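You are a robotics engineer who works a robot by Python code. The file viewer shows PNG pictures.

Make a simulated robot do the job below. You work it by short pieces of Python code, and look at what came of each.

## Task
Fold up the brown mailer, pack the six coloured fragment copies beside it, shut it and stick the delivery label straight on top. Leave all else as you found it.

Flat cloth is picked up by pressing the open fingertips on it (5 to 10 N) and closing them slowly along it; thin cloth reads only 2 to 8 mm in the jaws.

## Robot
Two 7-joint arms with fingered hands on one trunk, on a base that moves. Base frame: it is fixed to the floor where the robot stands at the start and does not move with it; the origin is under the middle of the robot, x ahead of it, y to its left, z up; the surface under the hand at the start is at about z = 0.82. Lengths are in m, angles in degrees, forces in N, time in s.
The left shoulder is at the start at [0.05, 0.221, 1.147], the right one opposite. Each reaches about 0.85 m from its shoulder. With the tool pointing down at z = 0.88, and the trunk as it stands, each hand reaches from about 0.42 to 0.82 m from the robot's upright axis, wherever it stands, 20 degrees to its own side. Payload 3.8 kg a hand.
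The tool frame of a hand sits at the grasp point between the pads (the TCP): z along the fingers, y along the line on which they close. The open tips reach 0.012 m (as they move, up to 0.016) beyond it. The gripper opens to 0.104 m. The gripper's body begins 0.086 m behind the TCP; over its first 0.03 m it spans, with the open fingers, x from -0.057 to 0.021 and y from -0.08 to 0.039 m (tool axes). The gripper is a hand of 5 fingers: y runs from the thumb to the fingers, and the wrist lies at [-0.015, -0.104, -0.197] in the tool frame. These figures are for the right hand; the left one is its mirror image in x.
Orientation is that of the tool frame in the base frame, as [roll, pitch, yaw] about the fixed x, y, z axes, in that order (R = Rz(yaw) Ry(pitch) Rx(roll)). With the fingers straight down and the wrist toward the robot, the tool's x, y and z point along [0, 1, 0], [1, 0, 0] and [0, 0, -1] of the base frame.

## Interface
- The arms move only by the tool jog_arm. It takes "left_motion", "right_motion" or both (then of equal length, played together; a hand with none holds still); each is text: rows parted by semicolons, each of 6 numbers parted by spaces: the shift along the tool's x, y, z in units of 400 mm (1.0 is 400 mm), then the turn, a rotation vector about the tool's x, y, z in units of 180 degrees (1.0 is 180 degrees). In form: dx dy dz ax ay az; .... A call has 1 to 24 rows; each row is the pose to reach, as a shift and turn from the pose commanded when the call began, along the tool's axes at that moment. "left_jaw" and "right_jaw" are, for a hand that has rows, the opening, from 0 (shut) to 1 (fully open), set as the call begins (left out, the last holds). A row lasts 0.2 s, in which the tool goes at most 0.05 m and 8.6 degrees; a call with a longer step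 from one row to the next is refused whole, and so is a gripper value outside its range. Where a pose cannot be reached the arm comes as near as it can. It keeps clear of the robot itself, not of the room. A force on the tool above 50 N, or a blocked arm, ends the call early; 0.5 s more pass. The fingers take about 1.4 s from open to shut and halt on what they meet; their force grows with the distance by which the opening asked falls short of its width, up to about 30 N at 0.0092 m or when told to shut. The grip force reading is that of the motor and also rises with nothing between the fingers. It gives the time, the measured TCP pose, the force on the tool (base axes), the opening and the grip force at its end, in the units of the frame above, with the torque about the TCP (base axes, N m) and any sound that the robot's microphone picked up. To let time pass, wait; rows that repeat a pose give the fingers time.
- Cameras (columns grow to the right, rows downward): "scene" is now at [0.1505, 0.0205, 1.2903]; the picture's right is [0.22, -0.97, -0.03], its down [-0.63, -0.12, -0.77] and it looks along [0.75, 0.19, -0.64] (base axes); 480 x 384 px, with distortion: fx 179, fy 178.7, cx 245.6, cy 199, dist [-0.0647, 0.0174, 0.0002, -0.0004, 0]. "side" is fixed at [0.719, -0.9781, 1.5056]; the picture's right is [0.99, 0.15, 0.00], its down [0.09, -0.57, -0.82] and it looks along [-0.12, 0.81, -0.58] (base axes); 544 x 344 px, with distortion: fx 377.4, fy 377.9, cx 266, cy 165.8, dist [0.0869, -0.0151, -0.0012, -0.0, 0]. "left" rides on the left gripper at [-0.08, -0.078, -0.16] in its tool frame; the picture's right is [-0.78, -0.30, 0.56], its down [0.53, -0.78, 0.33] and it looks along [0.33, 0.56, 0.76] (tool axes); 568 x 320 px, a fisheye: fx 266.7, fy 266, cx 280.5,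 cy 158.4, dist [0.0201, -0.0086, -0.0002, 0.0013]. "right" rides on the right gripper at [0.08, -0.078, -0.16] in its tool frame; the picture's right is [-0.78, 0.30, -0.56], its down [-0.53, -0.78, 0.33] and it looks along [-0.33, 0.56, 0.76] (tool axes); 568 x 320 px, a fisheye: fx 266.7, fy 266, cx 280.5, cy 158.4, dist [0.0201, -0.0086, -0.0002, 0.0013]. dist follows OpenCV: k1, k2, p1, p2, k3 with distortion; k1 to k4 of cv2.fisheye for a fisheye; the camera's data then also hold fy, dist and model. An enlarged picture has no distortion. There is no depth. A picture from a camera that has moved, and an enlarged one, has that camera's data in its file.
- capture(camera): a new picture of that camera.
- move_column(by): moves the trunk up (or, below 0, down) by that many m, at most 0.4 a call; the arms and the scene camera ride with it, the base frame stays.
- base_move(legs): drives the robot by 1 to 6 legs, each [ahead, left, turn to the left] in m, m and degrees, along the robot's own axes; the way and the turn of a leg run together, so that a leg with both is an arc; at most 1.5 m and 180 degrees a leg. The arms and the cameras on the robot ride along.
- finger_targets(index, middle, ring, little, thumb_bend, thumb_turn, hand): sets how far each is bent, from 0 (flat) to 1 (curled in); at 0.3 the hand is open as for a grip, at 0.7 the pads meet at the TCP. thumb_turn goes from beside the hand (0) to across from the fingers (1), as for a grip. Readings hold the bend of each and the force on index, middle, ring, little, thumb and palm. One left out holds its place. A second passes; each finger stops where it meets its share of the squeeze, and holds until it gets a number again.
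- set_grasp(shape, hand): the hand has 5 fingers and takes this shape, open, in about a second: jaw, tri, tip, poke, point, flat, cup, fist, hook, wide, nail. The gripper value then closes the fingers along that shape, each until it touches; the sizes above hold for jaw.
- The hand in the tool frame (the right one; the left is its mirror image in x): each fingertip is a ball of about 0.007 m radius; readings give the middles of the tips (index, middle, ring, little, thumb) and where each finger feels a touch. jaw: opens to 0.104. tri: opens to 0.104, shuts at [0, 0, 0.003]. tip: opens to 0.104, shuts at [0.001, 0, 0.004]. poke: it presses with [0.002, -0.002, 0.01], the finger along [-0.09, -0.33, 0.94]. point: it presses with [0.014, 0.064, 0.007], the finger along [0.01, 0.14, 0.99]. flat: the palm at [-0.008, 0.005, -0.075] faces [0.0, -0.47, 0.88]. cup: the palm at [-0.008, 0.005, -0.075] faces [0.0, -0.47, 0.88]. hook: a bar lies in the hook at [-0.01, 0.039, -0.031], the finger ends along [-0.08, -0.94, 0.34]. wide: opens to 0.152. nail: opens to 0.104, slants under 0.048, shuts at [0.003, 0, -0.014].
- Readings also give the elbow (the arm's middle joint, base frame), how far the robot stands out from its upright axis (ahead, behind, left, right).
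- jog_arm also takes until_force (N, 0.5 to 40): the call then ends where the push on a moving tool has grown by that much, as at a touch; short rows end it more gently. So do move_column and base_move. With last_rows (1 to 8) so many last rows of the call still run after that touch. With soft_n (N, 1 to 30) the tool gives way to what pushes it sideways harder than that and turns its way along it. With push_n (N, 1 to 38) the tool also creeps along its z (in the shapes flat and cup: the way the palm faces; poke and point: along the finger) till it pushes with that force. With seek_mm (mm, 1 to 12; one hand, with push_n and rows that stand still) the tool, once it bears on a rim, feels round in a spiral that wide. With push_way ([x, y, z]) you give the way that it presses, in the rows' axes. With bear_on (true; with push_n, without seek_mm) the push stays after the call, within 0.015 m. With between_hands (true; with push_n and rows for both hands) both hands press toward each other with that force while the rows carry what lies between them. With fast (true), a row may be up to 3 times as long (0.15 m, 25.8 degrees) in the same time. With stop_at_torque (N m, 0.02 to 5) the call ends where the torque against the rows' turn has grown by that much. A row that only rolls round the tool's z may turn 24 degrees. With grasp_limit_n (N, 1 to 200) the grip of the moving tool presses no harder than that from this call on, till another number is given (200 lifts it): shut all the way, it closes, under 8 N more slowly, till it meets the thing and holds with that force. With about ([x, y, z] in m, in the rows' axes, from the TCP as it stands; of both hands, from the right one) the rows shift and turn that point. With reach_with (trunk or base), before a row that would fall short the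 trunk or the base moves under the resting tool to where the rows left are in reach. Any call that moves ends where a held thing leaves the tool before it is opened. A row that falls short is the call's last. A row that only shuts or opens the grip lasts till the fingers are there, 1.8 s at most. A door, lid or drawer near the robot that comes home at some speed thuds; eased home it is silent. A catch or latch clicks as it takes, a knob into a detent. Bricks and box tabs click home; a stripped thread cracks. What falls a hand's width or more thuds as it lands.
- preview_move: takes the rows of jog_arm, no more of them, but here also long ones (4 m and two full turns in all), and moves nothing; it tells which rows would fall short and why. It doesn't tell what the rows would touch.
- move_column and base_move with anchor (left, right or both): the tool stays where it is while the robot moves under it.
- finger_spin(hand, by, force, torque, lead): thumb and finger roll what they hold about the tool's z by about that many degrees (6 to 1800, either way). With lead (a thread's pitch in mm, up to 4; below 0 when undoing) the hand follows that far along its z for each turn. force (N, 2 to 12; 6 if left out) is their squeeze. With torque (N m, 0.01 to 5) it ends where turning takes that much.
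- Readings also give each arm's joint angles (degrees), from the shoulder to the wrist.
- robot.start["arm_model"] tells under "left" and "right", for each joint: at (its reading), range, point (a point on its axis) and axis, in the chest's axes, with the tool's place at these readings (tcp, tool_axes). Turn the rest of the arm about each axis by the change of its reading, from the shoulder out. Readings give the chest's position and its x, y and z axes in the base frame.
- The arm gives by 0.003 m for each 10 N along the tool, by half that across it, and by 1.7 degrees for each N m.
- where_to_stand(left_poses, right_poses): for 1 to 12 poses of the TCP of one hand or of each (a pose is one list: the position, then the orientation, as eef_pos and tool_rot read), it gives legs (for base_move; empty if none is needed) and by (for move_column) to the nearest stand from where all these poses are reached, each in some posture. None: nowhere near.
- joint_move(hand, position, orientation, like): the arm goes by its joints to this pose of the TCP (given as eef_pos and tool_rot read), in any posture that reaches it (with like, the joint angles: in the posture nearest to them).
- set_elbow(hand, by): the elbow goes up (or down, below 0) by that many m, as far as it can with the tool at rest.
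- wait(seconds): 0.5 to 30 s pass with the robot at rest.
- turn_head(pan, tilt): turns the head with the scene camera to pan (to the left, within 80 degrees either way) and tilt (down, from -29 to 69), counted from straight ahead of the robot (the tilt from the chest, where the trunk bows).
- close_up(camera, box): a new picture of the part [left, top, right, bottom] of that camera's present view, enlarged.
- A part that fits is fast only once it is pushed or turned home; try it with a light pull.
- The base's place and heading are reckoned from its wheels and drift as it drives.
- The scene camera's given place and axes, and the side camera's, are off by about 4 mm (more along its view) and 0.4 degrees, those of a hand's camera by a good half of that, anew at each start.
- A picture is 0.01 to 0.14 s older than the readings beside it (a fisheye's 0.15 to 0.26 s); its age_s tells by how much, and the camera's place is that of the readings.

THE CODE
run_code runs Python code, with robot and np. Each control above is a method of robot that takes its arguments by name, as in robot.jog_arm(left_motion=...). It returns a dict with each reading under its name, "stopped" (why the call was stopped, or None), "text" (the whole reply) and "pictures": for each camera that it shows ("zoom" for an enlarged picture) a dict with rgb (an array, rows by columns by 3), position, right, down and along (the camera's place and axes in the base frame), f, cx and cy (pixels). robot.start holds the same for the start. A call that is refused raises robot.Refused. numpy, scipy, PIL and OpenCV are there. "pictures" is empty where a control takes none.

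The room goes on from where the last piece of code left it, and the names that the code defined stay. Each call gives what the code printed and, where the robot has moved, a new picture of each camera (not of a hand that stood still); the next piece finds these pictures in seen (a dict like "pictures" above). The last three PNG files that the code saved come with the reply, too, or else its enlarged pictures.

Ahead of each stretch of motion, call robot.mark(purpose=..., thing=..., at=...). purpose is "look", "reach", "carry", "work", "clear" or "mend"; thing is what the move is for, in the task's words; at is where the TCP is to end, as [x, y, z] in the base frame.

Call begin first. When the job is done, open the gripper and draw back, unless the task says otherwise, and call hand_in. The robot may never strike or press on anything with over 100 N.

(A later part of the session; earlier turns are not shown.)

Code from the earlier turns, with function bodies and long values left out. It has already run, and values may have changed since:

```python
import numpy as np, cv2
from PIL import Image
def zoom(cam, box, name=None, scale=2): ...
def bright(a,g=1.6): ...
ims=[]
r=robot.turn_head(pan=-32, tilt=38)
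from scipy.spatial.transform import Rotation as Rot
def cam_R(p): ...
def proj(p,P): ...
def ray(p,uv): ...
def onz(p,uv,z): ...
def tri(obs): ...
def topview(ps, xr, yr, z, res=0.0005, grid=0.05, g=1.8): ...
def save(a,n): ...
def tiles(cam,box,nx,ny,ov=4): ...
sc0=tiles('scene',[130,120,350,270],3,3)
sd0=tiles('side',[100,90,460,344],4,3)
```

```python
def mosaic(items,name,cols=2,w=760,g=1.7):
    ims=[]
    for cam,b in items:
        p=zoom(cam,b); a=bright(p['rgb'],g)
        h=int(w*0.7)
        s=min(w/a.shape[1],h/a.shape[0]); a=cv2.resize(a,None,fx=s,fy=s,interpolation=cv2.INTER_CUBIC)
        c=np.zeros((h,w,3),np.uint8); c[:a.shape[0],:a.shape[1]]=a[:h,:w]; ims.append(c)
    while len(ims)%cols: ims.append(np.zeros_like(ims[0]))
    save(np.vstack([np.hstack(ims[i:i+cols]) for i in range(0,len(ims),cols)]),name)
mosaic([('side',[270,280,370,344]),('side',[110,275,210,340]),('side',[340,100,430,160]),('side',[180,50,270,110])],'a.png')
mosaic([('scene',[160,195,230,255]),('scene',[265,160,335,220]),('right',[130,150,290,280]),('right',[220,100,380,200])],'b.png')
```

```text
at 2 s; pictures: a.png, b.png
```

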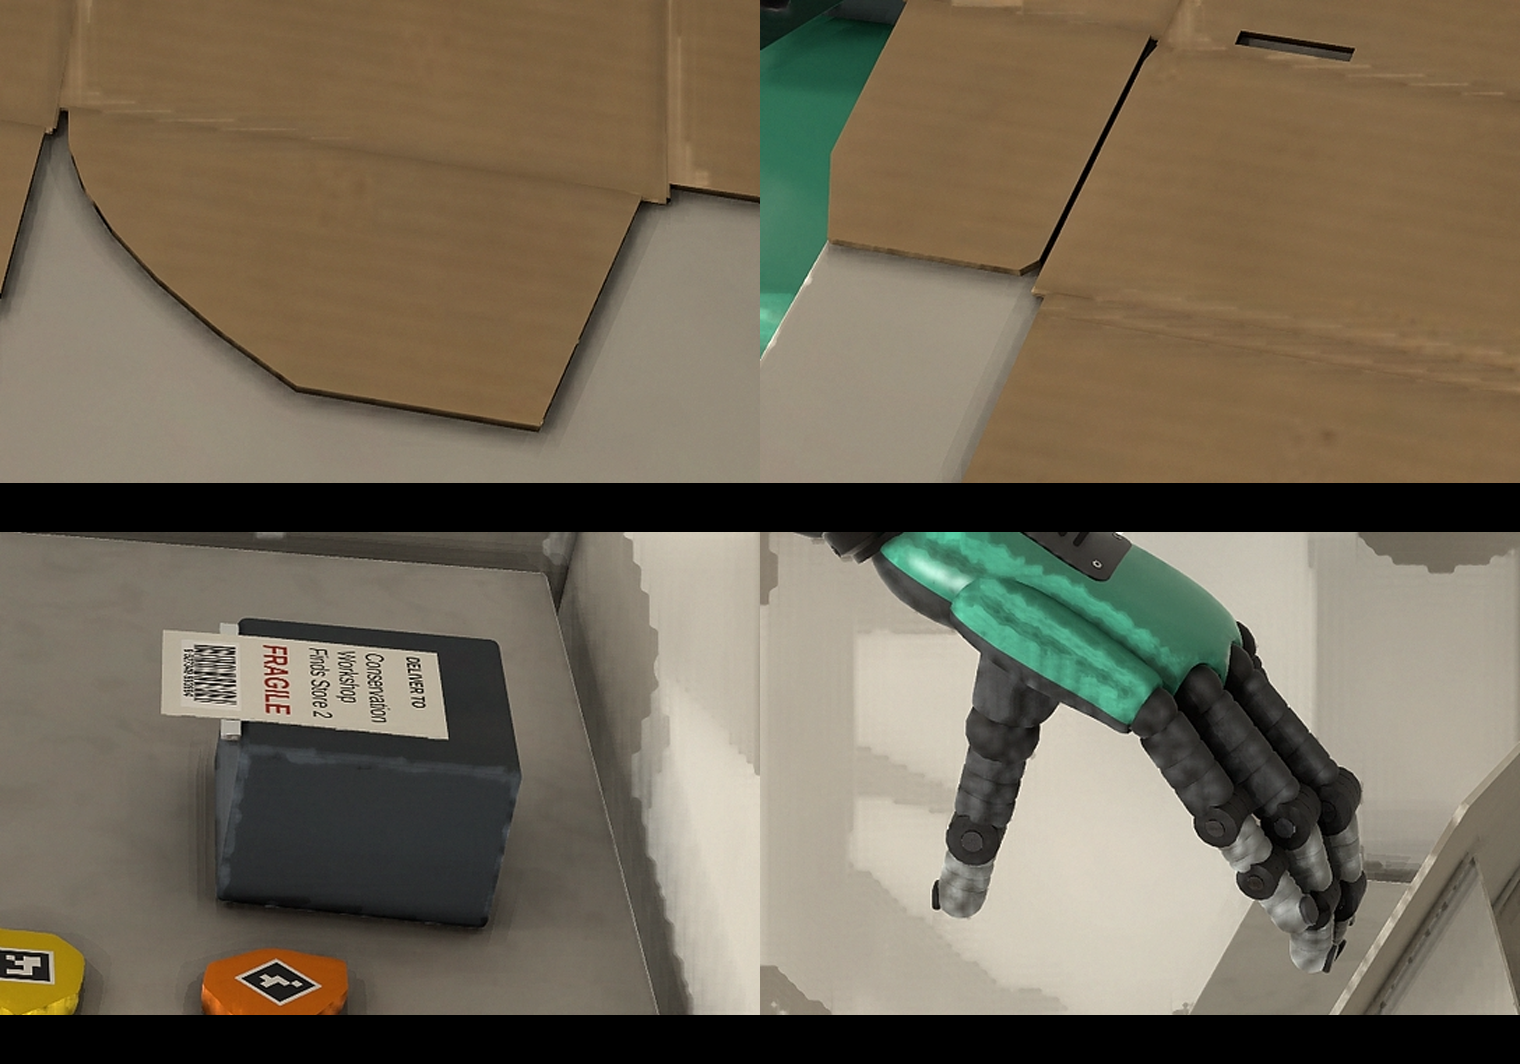

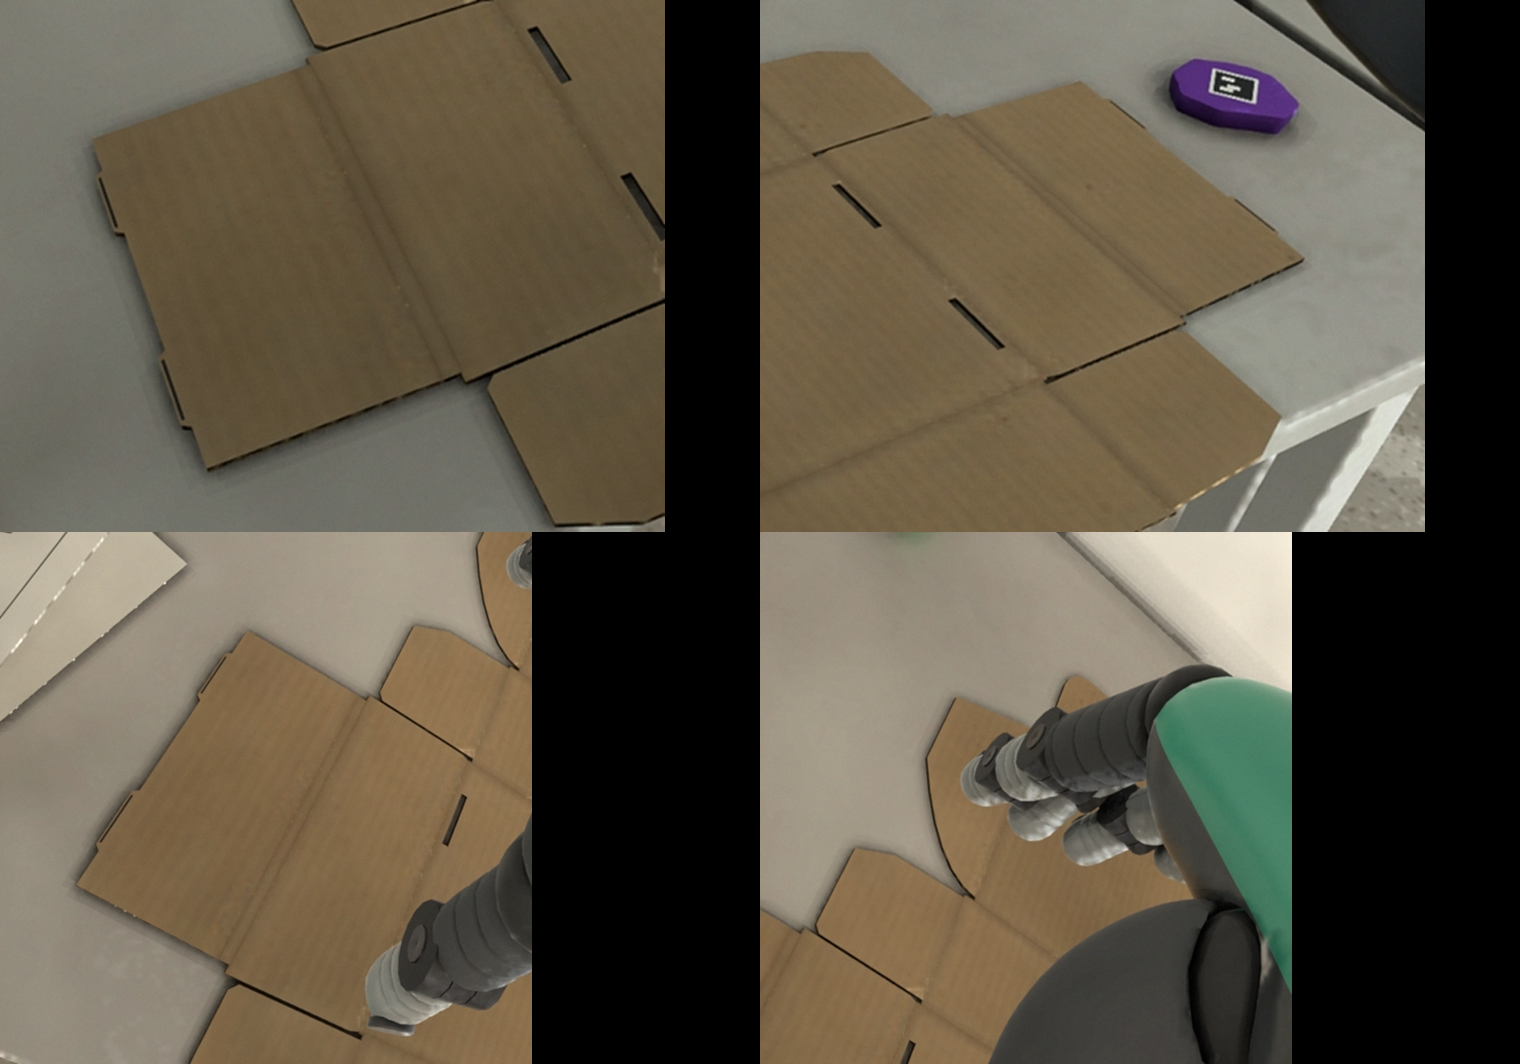

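```python
rt0=tiles('right',[130,90,420,320],4,3)
A=topview(rt0,(0.30,0.92),(-0.68,0.0),0.82,res=0.0005,g=1.6,grid=0)
B=topview(sc0,(0.30,0.92),(-0.68,0.0),0.82,res=0.0005,g=2.2,grid=0)
C=topview(sd0,(0.30,0.92),(-0.68,0.0),0.82,res=0.0005,g=1.8,grid=0)
save(A,'a.png');save(B,'b.png');save(C,'c.png')
```

```text
at 2 s; pictures: a.png, b.png, c.png
```

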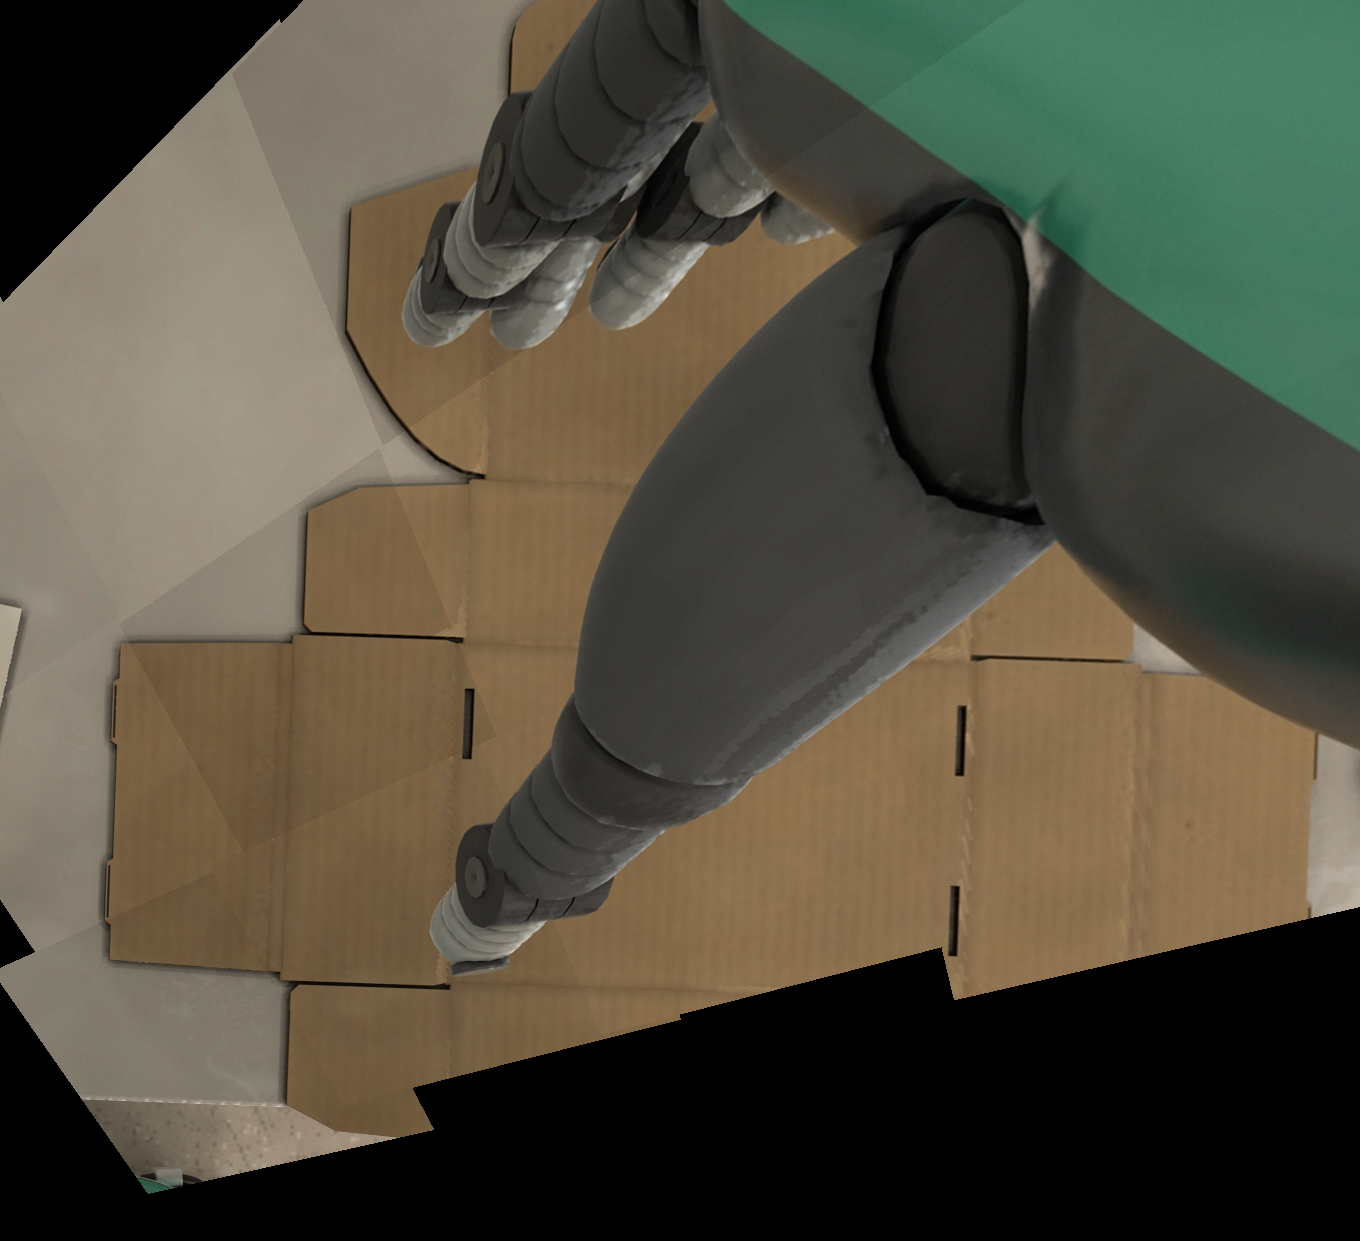

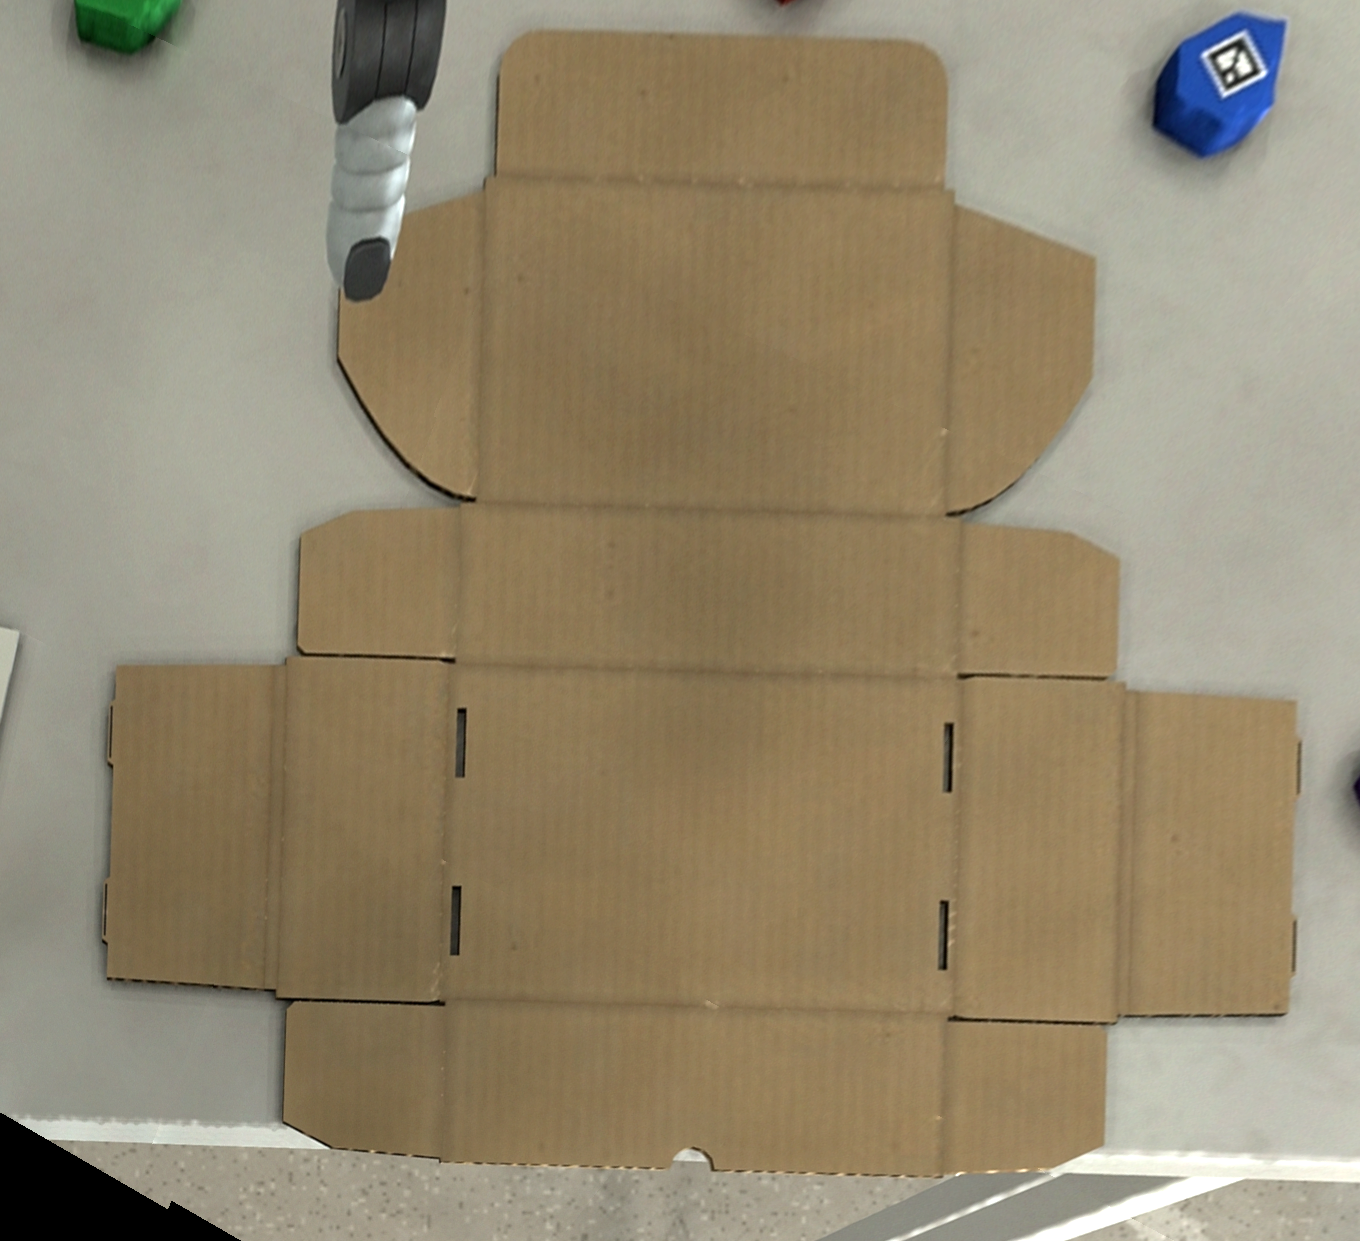

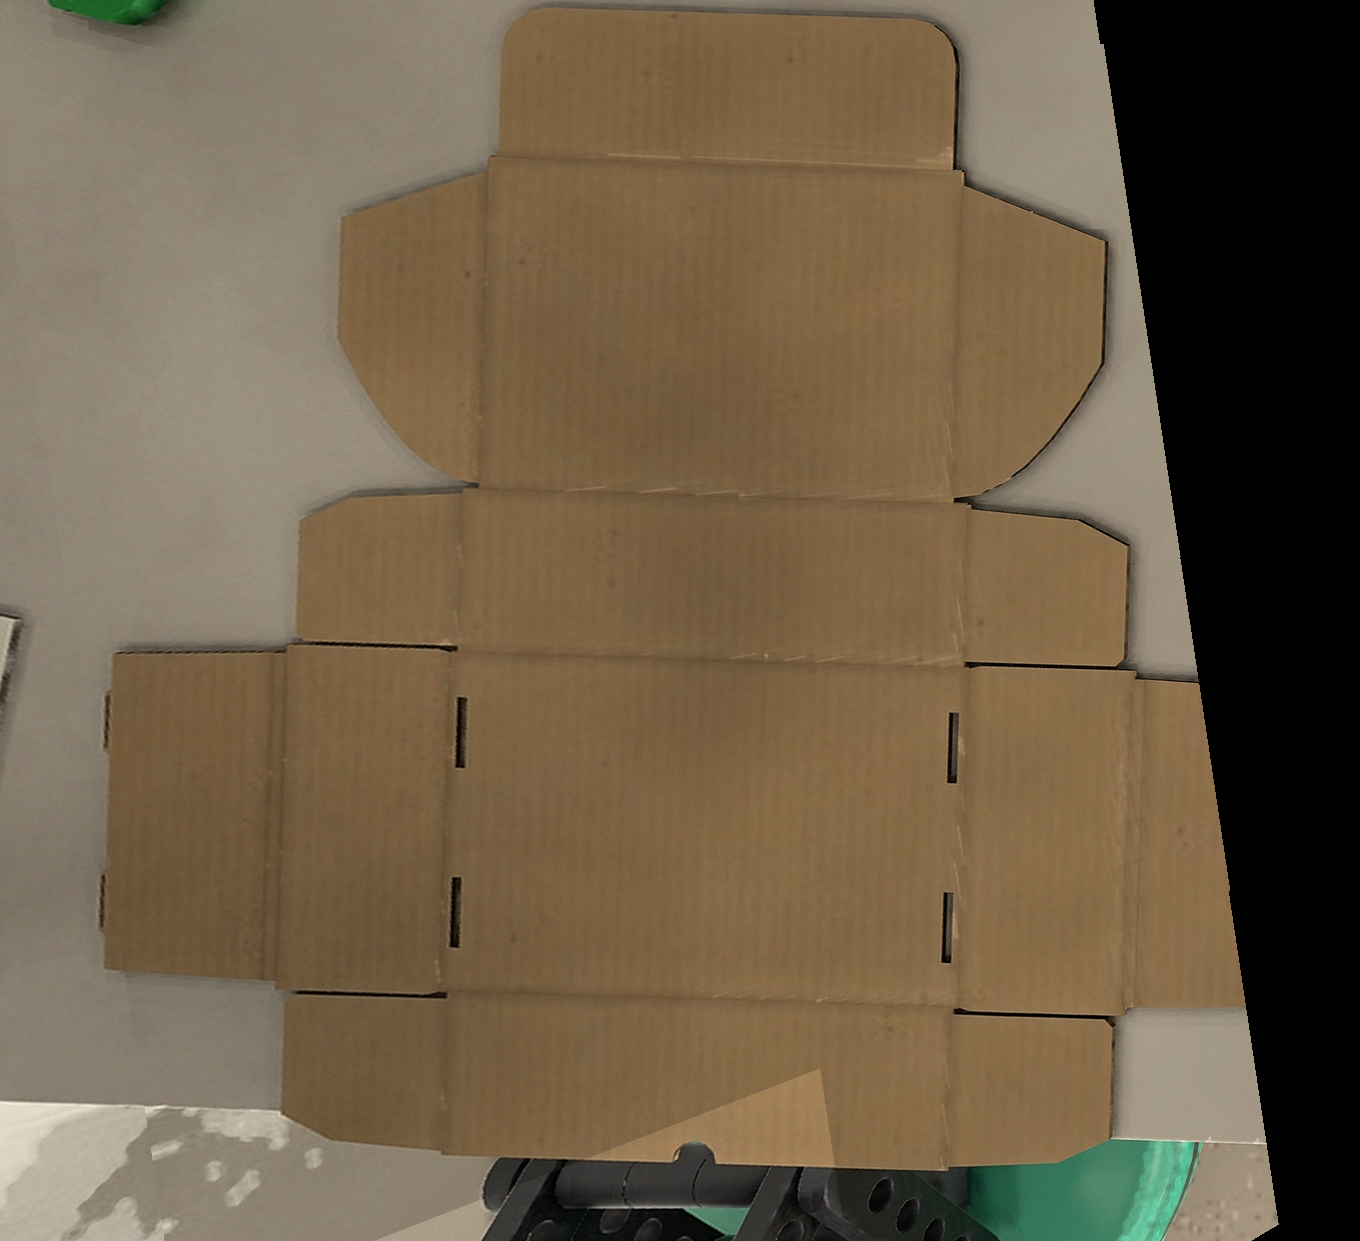

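```python
from scipy.optimize import least_squares
def tv2w(c,r,xr1=0.92,yr1=0.0,res=0.0005,z=0.82): return np.array([xr1-r*res,yr1-c*res,z])
obs={'LR':[(468,723),(461,742),(461,732)],'RR':[(961,740),(948,757),(953,747)],'RF':[(954,920),(943,935),(947,927)],'LF':[None,(455,920),(455,912)],
'iwLr':[(121,643),(117,666),(114,653)],'iwLf':[(110,960),(107,978),(105,969)],'earLr':[(308,511),(301,534),(301,520)],'dustL':[(347,330),(338,357),(338,337)],'earLf':[(288,1104),(283,1122),(281,1113)],
'dustR':[None,(1095,257),(1105,241)],'earRr':[None,(1119,558),(1128,546)],'earRf':[None,(1103,1145),(1110,1139)],'lidL':[None,(485,178),(490,156)],'lidR':[None,(954,191),(962,171)],'notch':[None,(692,1147),(694,1142)]}
cams=[rt0[0],sc0[0],sd0[0]]; keys=list(obs)
def resid(v):
    out=[]; z=v[18]
    for ci,c in enumerate(cams):
        dp=v[ci*6:ci*6+3]; dr=v[ci*6+3:ci*6+6]; s=0.6 if ci==0 else 1
        out+=list(dp/(0.003*s))+list(dr/np.radians(0.3*s))
        for ki,k in enumerate(keys):
            o=obs[k][ci]
            if o is None: continue
            d=tv2w(*o)-c['position']; d=Rot.from_rotvec(dr).apply(d); o0=c['position']+dp
            P=o0+d*(z-o0[2])/d[2]
            out+=list((P[:2]-v[19+2*ki:21+2*ki])/0.0007)
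    return np.array(out)
v0=np.r_[np.zeros(18),0.82,np.concatenate([tv2w(*obs[k][1])[:2] for k in keys])]
s=least_squares(resid,v0,x_scale=0.001); v=s.x
print('z',v[18],'cost',s.cost)
for ci in range(3): print(np.round(v[ci*6:ci*6+3]*1000,1),np.round(np.degrees(v[ci*6+3:ci*6+6]),2))
pts={k:v[19+2*i:21+2*i] for i,k in enumerate(keys)}
ctr=np.mean([pts[k] for k in ['LR','RR','RF','LF']],0)
d=(pts['LR']+pts['LF']-pts['RR']-pts['RF']); ang=np.arctan2(-d[0],d[1]); print('ctr',ctr,'yaw',np.degrees(ang))
Rb=np.array([[np.cos(ang),-np.sin(ang)],[np.sin(ang),np.cos(ang)]])
for k in keys: print(k,np.round(pts[k],4),np.round((pts[k]-ctr)@Rb,4))
BA=v.copy()
# arm model
AM=robot.start['arm_model']
def fk(side,q):
    m=AM[side]; R=np.eye(3); t=np.zeros(3); pts=[];axs=[]
    for i in range(7):
        a=np.array(m['axis'][i]); a=a/np.linalg.norm(a); p=np.array(m['point'][i])
        pts.append(R@p+t); axs.append(R@a)
        Ri=Rot.from_rotvec(a*np.radians(q[i]-m['at'][i])).as_matrix()
        t=R@(p-Ri@p)+t; R=R@Ri
    return R@np.array(m['tcp'])+t, R@np.array(m['tool_axes']).T, np.array(pts), np.array(axs)
for sd in ['left','right']:
    p,R,pp,ax=fk(sd,AM[sd]['at']); print(sd,np.round((pp-p)@R,3), np.round(ax[6]@R,3))
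    print(np.linalg.norm(pp[3]-pp[1]),np.linalg.norm(pp[5]-pp[3]))
```

```text
z 0.8196867160687273 cost 7.024662174829928
[-1.3  0.3 -0.4] [0.08 0.07 0.04]
[ 2.8 -0.4  2.4] [ 0.08 -0.24 -0.17]
[ 0.9 -0.6 -1.1] [-0.03  0.01 -0.09]
ctr [ 0.50751091 -0.35391038] yaw -1.930786285626112
LR [ 0.5566 -0.2328] [0.045  0.1227]
RR [ 0.5483 -0.4783] [ 0.045  -0.1229]
RF [ 0.4584 -0.4751] [-0.045  -0.1228]
LF [ 0.4667 -0.2295] [-0.045   0.1229]
iwLr [ 0.5963 -0.0595] [0.0788 0.2972]
iwLf [ 0.4383 -0.0543] [-0.0793  0.2971]
earLr [ 0.6625 -0.1528] [0.1481 0.2062]
dustL [ 0.7529 -0.1718] [0.2392 0.1903]
earLf [ 0.3659 -0.1427] [-0.1486  0.2064]
dustR [ 0.8012 -0.5543] [ 0.3003 -0.1904]
earRr [ 0.6487 -0.5654] [ 0.1482 -0.2066]
earRf [ 0.3523 -0.5555] [-0.1483 -0.2067]
lidL [ 0.8435 -0.247 ] [0.3322 0.1182]
lidR [ 0.8357 -0.4832] [ 0.3323 -0.1181]
notch [ 0.3516 -0.3484] [-0.156   0.0003]
left [[-0.202 -0.444 -0.032]
 [-0.133 -0.444 -0.032]
 [-0.06  -0.408 -0.001]
 [ 0.11  -0.301  0.049]
 [ 0.095 -0.226 -0.028]
 [ 0.015 -0.104 -0.197]
 [ 0.015 -0.071 -0.153]] [ 0.    -0.602 -0.799]
0.2935026575688881 0.32924298018332904
right [[-0.045 -0.435 -0.056]
 [-0.114 -0.435 -0.056]
 [-0.172 -0.37  -0.047]
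 [-0.289 -0.199 -0.041]
 [-0.207 -0.15  -0.094]
 [-0.015 -0.104 -0.197]
 [-0.015 -0.071 -0.153]] [0.    0.602 0.799]
0.2934289181386183 0.32931509227486067
at 2 s; pictures: none, as the robot has not moved
```

```python
S0=robot.start['pictures']
for n,a,b in [('top right',(296,160),(267,91)),('top left',(163,136),(306,42)),('bot right',(271,267),(225,152))]:
    print(n,tri([(S0['scene'],a),(S0['side'],b)]))
p1=zoom('side',[215,30,325,170],'a.png',2.5)
p2=zoom('side',[340,100,420,160],'b.png',2)
p3=zoom('left',[290,0,420,70],'c.png',2)
for p in (p1,p2,p3): print(p['rgb'].shape)
```

```text
top right (array([ 0.57806979, -0.00781838,  1.07175127]), [0.0035873439793937143, 0.0035873439793938245])
top left (array([0.65739941, 0.42390287, 1.08082136]), [0.007973025197107922, 0.007973025197108304])
bot right (array([0.42566951, 0.02748   , 0.82371324]), [0.007636316190231545, 0.007636316190231778])
(346, 544, 3)
(346, 544, 3)
(568, 568, 3)
at 2 s; pictures: a.png, b.png, c.png
```

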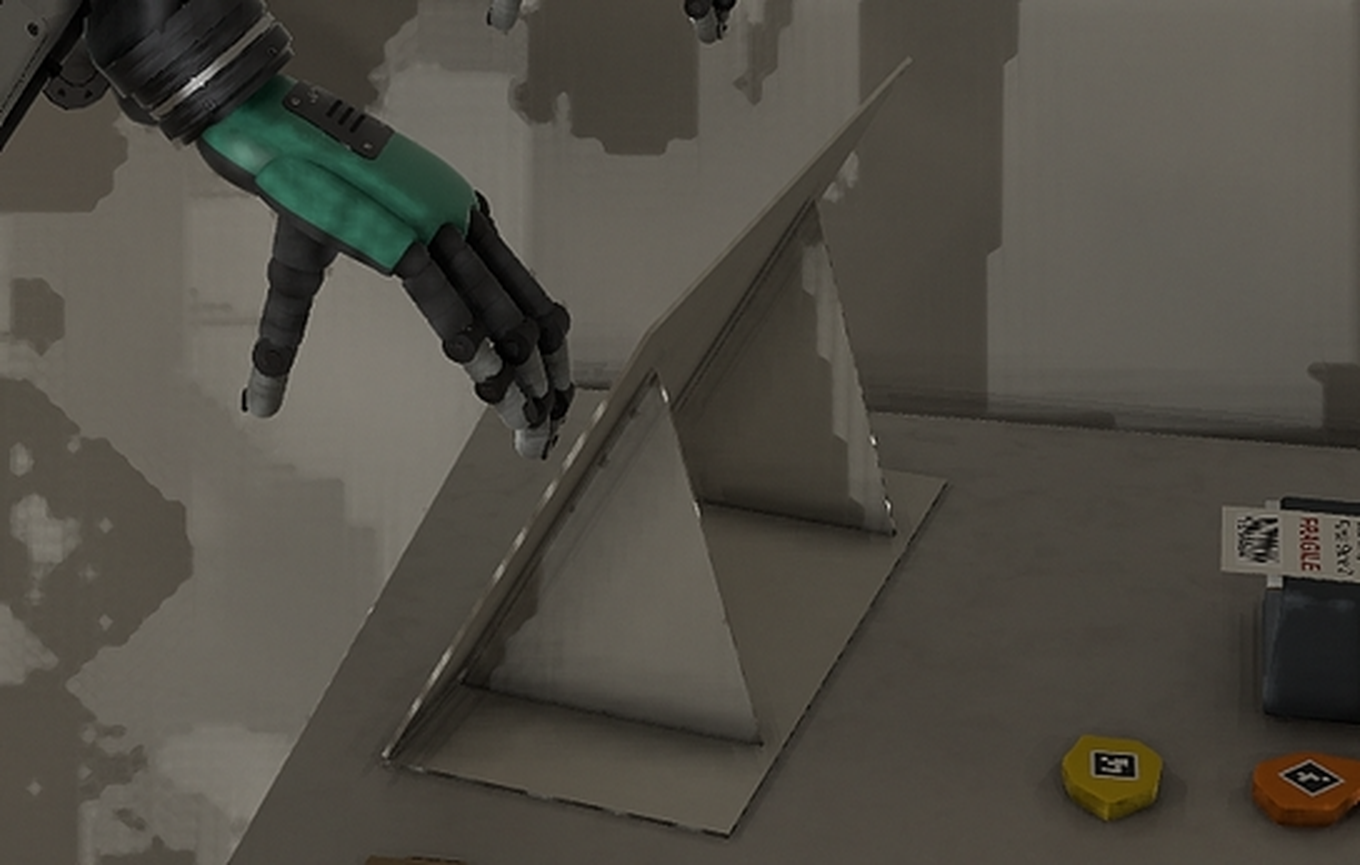

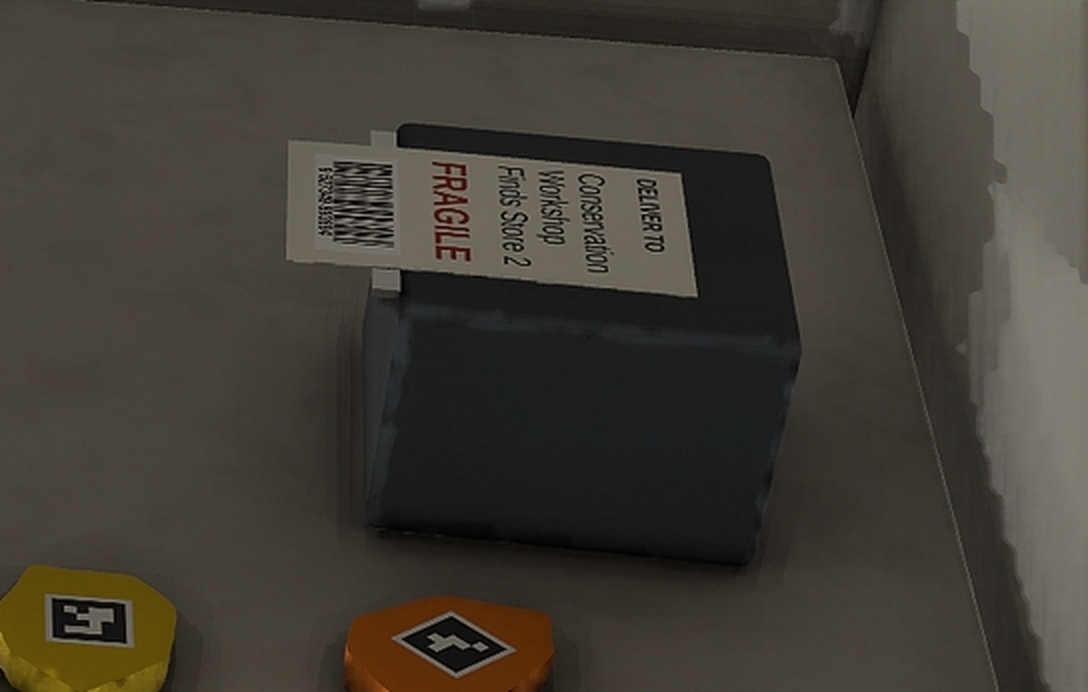

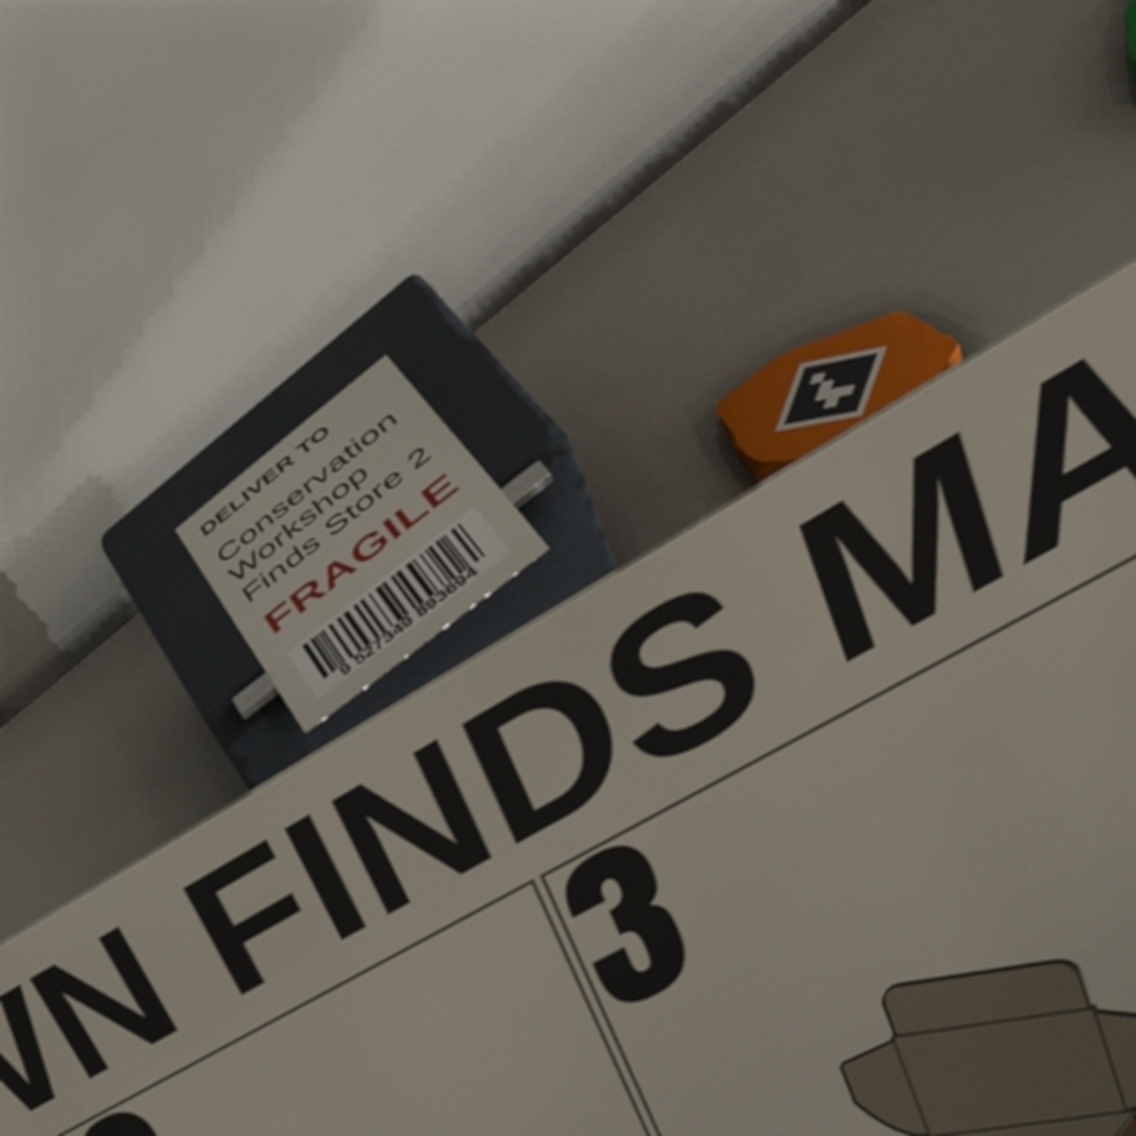

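```python
def corr(p,ci):
    q=dict(p); dr=Rot.from_rotvec(BA[ci*6+3:ci*6+6])
    q['position']=np.array(p['position'])+BA[ci*6:ci*6+3]
    for k in ('right','down','along'): q[k]=dr.apply(np.array(p[k]))
    return q
LAB={}
for n,a,b in [('FL',(289,140),(306,733)),('FR',(286,260),(549,548)),('RL',(681,172),(175,529)),('RR',(697,297),(386,354))]:
    X,e=tri([(corr(p2,2),(np.array(a)+.5)/2-.5),(p3,(np.array(b)+.5)/2-.5)]); LAB[n]=X; print(n,np.round(X,4),np.round(e,4))
print(np.linalg.norm(LAB['FL']-LAB['FR']),np.linalg.norm(LAB['FL']-LAB['RL']))
print('disp base',onz(corr(p2,2),np.array([[368,528],[750,565]])/2,0.818))
print('wall/table far edge',onz(corr(S0['side'],2),[[408,104],[468,340]],0.818))
# --- pose helpers
R0=np.array([[0,1,0],[1,0,0],[0,0,-1.]]).T   # columns: tool x,y,z in base
def RT(yaw=0,pitch=0,roll=0):
    # yaw: about vertical (+ left); pitch: + nose down (fingers lower, about tool x); roll: about the hand's heading
    return Rot.from_euler('z',yaw,degrees=True).as_matrix()@Rot.from_euler('x',roll,degrees=True).as_matrix()@Rot.from_euler('y',pitch,degrees=True).as_matrix()@R0
def eul(R): return list(Rot.from_matrix(R).as_euler('xyz',degrees=True))
def Rof(e): return Rot.from_euler('xyz',e,degrees=True).as_matrix()
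ST=dict(robot.start)
def upd(r):
    for k,v in r.items():
        if k not in('pictures',): ST[k]=v
    return r
def chest(st=None):
    st=st or ST
    return np.array(st['chest position']),np.array(st['chest axes']).T
def ik(side,p,R,q0,ch=None,wreg=0.002,qref=None):
    cp,cR=ch or chest()
    pl=cR.T@(np.array(p)-cp); Rl=cR.T@R
    lo,hi=np.array(AM[side]['range']).T; qr=np.array(q0 if qref is None else qref,float)
    def f(q):
        a,b,_,_=fk(side,q)
        return np.r_[(a-pl)*100,Rot.from_matrix(b@Rl.T).as_rotvec()*30,(q-qr)*wreg]
    s=least_squares(f,np.clip(q0,lo+2.1,hi-2.1),bounds=(lo+2,hi-2),max_nfev=60)
    a,b,pp,_=fk(side,s.x)
    return s.x,np.linalg.norm(a-pl),np.degrees(np.linalg.norm(Rot.from_matrix(b@Rl.T).as_rotvec())),pp@cR.T+cp
cp,cR=chest()
def chat(x,y,dz=0,hd=0):
    Rz=Rot.from_euler('z',hd,degrees=True).as_matrix()
    return (np.array([x,y,0])+Rz@np.array([0.0118,0,1.1518+dz]),Rz@np.array(robot.start['chest axes']).T)
BOX={'c':np.array([0.5075,-0.3539,0.8197]),'yaw':-1.93}
def B(u,v,w=0): return BOX['c']+Rot.from_euler('z',BOX['yaw'],degrees=True).apply([u,v,w])
def BR(yaw=0,pitch=0,roll=0): return RT(yaw+BOX['yaw'],pitch,roll)
np.set_printoptions(precision=4,suppress=True,linewidth=160)
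for bx,dz in [(-0.05,0.05),(-0.12,0.0),(-0.12,0.08)]:
    ch=chat(bx,-0.40,dz); print('---',bx,dz)
    for name,sd,tip,loc,R in [
      ('hold-45','left',B(0,0.1,0.007),[0,0.03,0.003],BR(-45)),
      ('hold-70','left',B(0,0.1,0.007),[0,0.03,0.003],BR(-70)),
      ('front0','right',B(-0.16,-0.03,-0.01),[-0.01,0.106,-0.019],BR(0,-10)),
      ('front20','right',B(-0.16,-0.03,-0.01),[-0.01,0.106,-0.019],BR(25,-10)),
      ('tuck','right',B(0.41,-0.03,0.005),[0,0.03,0],BR(0,20)),
      ('dust','right',B(0.27,-0.19,0.005),[0,-0.03,0],BR(90,-20)),
      ('side','right',B(0.0,-0.30,0.005),[0,-0.03,0],BR(90,-20)),
      ('behind','right',B(0.13,-0.11,0.05),[-0.01,0.106,-0.019],BR(90,0)),
      ]:
        q,e,er,pp=ik(sd,tip-R@np.array(loc),R,AM[sd]['at'],ch)
        print(name,np.round(q),round(e,4),round(er,1),'elbow',pp[3],'wrist',pp[5])
```

```text
FL [0.8596 0.2364 0.8981] [0.0007 0.0007]
FR [0.8553 0.1604 0.8982] [0.0009 0.0009]
RL [0.9732 0.2299 0.8996] [0.0009 0.0009]
RR [0.9689 0.1537 0.8994] [0.0012 0.0012]
0.07614371201172614 0.11384818873854319
disp base [[0.88870438 0.14691925 0.818     ]
 [0.99710081 0.14262995 0.818     ]]
wall/table far edge [[ 1.07976368  0.49290402  0.818     ]
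 [ 1.03264791 -0.51915803  0.818     ]]
--- -0.05 0.05
hold-45 [ 34.  38. -31.  95.  58. -65. -21.] 0.0 0.0 elbow [ 0.1308 -0.0127  0.9922] wrist [ 0.43   -0.1456  1.0269]
hold-70 [ 41.  30. -27.  80.  70. -78. -55.] 0.0 0.0 elbow [ 0.1654 -0.0425  0.995 ] wrist [ 0.4834 -0.1216  1.027 ]
front0 [  80.    5. -128.  119. -162.  100.  -46.] 0.0 0.0 elbow [ 0.2744 -0.6225  1.0895] wrist [ 0.1084 -0.3754  0.9487]
front20 [ 106.   -2. -145.  130. -162.   77.  -39.] 0.019 4.5 elbow [ 0.2926 -0.5917  1.2124] wrist [ 0.1302 -0.4449  0.9664]
tuck [  83.   -9.  -61.   11. -134.   44. -153.] 0.1983 21.1 elbow [ 0.28   -0.5522  1.1366] wrist [ 0.593  -0.4748  1.0695]
dust [  87.    8. -139.   11. -162.  -62. -109.] 0.1256 16.6 elbow [ 0.2826 -0.6423  1.1163] wrist [ 0.5985 -0.6659  1.0263]
side [  98.   36. -145.   52. -162.  -68. -125.] 0.0065 1.8 elbow [ 0.2486 -0.7771  1.1726] wrist [ 0.5118 -0.7952  0.9756]
behind [  83.   10. -145.    4. -162.  -77. -109.] 0.0176 13.3 elbow [ 0.2751 -0.6553  1.0972] wrist [ 0.5889 -0.7162  1.0178]
--- -0.12 0.0
hold-45 [ 49.  29. -30.  80.  58. -71. -27.] 0.0 0.0 elbow [ 0.1215 -0.0486  0.965 ] wrist [ 0.43   -0.1456  1.0269]
hold-70 [ 58.  22. -27.  59.  67. -83. -61.] 0.0 0.0 elbow [ 0.1588 -0.0822  0.9884] wrist [ 0.4834 -0.1216  1.027 ]
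front0 [  81.   16. -115.  120. -162.   96.  -62.] 0.0 0.0 elbow [ 0.2033 -0.6739  1.0503] wrist [ 0.1084 -0.3754  0.9487]
front20 [ 118.    6. -145.  130. -162.   63.  -44.] 0.0082 2.5 elbow [ 0.2136 -0.6355  1.2245] wrist [ 0.1311 -0.461   0.9576]
tuck [  87.   -8.  -65.   11. -130.   43. -153.] 0.2438 25.6 elbow [ 0.2141 -0.5564  1.1036] wrist [ 0.5317 -0.4837  1.0555]
dust [  91.    7. -139.   11. -162.  -59. -106.] 0.1645 21.4 elbow [ 0.218  -0.6399  1.0874] wrist [ 0.5399 -0.6608  1.0212]
side [  89.   21. -141.   16. -162.  -86. -113.] 0.0003 0.0 elbow [ 0.203  -0.7098  1.0807] wrist [ 0.5073 -0.7914  0.9847]
behind [  89.   10. -145.    6. -162.  -74. -107.] 0.0531 16.5 elbow [ 0.214  -0.6556  1.0763] wrist [ 0.5338 -0.7105  1.0205]
--- -0.12 0.08
hold-45 [ 46.  28. -34.  71.  59. -61. -32.] 0.0 0.0 elbow [ 0.1128 -0.0574  1.0305] wrist [ 0.43   -0.1456  1.0269]
hold-70 [ 55.  18. -26.  48.  65. -75. -70.] 0.0 0.0 elbow [ 0.1559 -0.1011  1.0544] wrist [ 0.4833 -0.1216  1.027 ]
front0 [  82.    7. -129.  109. -162.   87.  -49.] 0.0 0.0 elbow [ 0.2079 -0.632   1.1295] wrist [ 0.1084 -0.3754  0.9487]
front20 [ 104.    3. -145.  117. -162.   64.  -48.] 0.0204 6.5 elbow [ 0.2245 -0.6194  1.2316] wrist [ 0.1378 -0.4378  0.9709]
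tuck [  82.   -7.  -64.   11. -133.   39. -152.] 0.2601 25.2 elbow [ 0.2093 -0.5574  1.1581] wrist [ 0.5214 -0.4858  1.0814]
dust [  85.    7. -137.   11. -162.  -55. -111.] 0.1805 22.5 elbow [ 0.2113 -0.6376  1.1407] wrist [ 0.5257 -0.6559  1.0445]
side [  80.   19. -139.   11. -162.  -82. -118.] 0.0163 2.3 elbow [ 0.1922 -0.6984  1.117 ] wrist [ 0.4852 -0.7846  0.9938]
behind [  84.   10. -145.   10. -162.  -66. -112.] 0.0634 15.8 elbow [ 0.2071 -0.6568  1.1334] wrist [ 0.5183 -0.7012  1.0351]
at 2 s; pictures: none, as the robot has not moved
```

```python
from scipy.spatial.transform import Slerp
def brief(r,sides=('left','right')):
    print('t',r.get('time_s'),'stopped',r.get('stopped'),'base',r.get('robot x, y, heading'),'chest',r.get('chest position'))
    for s in sides:
        if s+'_eef_pos' in r:
            print(' ',s,r[s+'_eef_pos'],r[s+'_tool_rot'],'F',r[s+'_wrist_force'],'w',r[s+'_width'],'g',r[s+'_grasp_force'],'ff',r[s+'_finger forces'],'q',r[s+'_joint angles'])
    known=set(robot.start.keys())
    for l in r['text'].split('\n'):
        if l.split(':')[0] not in known: print('  >',l)
def cur(s): return np.array(ST[s+'_eef_pos']),Rof(ST[s+'_tool_rot'])
def tips(s):
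    p,R=cur(s); return np.array(ST[s+'_fingertips'])@R.T+p
def toB(P): return Rot.from_euler('z',-BOX['yaw'],degrees=True).apply(np.array(P)-BOX['c'])
def mark(purpose,thing,at): robot.mark(purpose=purpose,thing=thing,at=[round(float(a),4) for a in at])
mark('reach','brown mailer',[0.407,-0.507,1.09])
r=upd(robot.base_move(legs=[[-0.08,-0.40,0]])); brief(r)
mark('look','brown mailer',cur('right')[0])
r=upd(robot.turn_head(pan=3,tilt=38)); brief(r)
```

```text
t 4.8 stopped None base [-0.0774, -0.4105, 0.2] chest [-0.0651, -0.41, 1.1533]
  left [0.4172, -0.0562, 1.1151] [180.0, 0.0, 90.2] F [1.0, 0.2, -0.8] w 0.1039 g 0.0 ff [0.1, 0.0, 0.0, 0.0, 0.0, 0.1] q [58.3, 57.4, -8.4, 109.9, 61.6, -106.2, 22.0]
  right [0.4083, -0.5171, 1.0915] [-180.0, 0.0, 90.0] F [-0.3, 0.0, -0.3] w 0.1034 g 0.1 ff [0.0, 0.0, 0.1, 0.1, 0.0, 0.0] q [90.5, 41.4, -56.6, 117.7, -118.7, 104.4, -117.1]
t 6.2 stopped None base [-0.0773, -0.4102, 0.2] chest [-0.0662, -0.4098, 1.1519]
  left [0.4164, -0.0556, 1.1148] [180.0, 0.0, 90.2] F [-0.3, 0.3, -0.5] w 0.1039 g 0.0 ff [0.1, 0.1, 0.1, 0.0, 0.0, 0.1] q [58.3, 57.4, -8.4, 109.9, 61.6, -106.2, 22.0]
  right [0.4069, -0.5143, 1.0898] [-180.0, 0.0, 90.0] F [0.1, 0.8, -1.4] w 0.1034 g 0.1 ff [0.0, 0.0, 0.1, 0.0, 0.1, 0.0] q [90.5, 41.4, -56.6, 117.7, -118.7, 104.4, -117.1]
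at 6 s; pictures: scene, right, left, side
```

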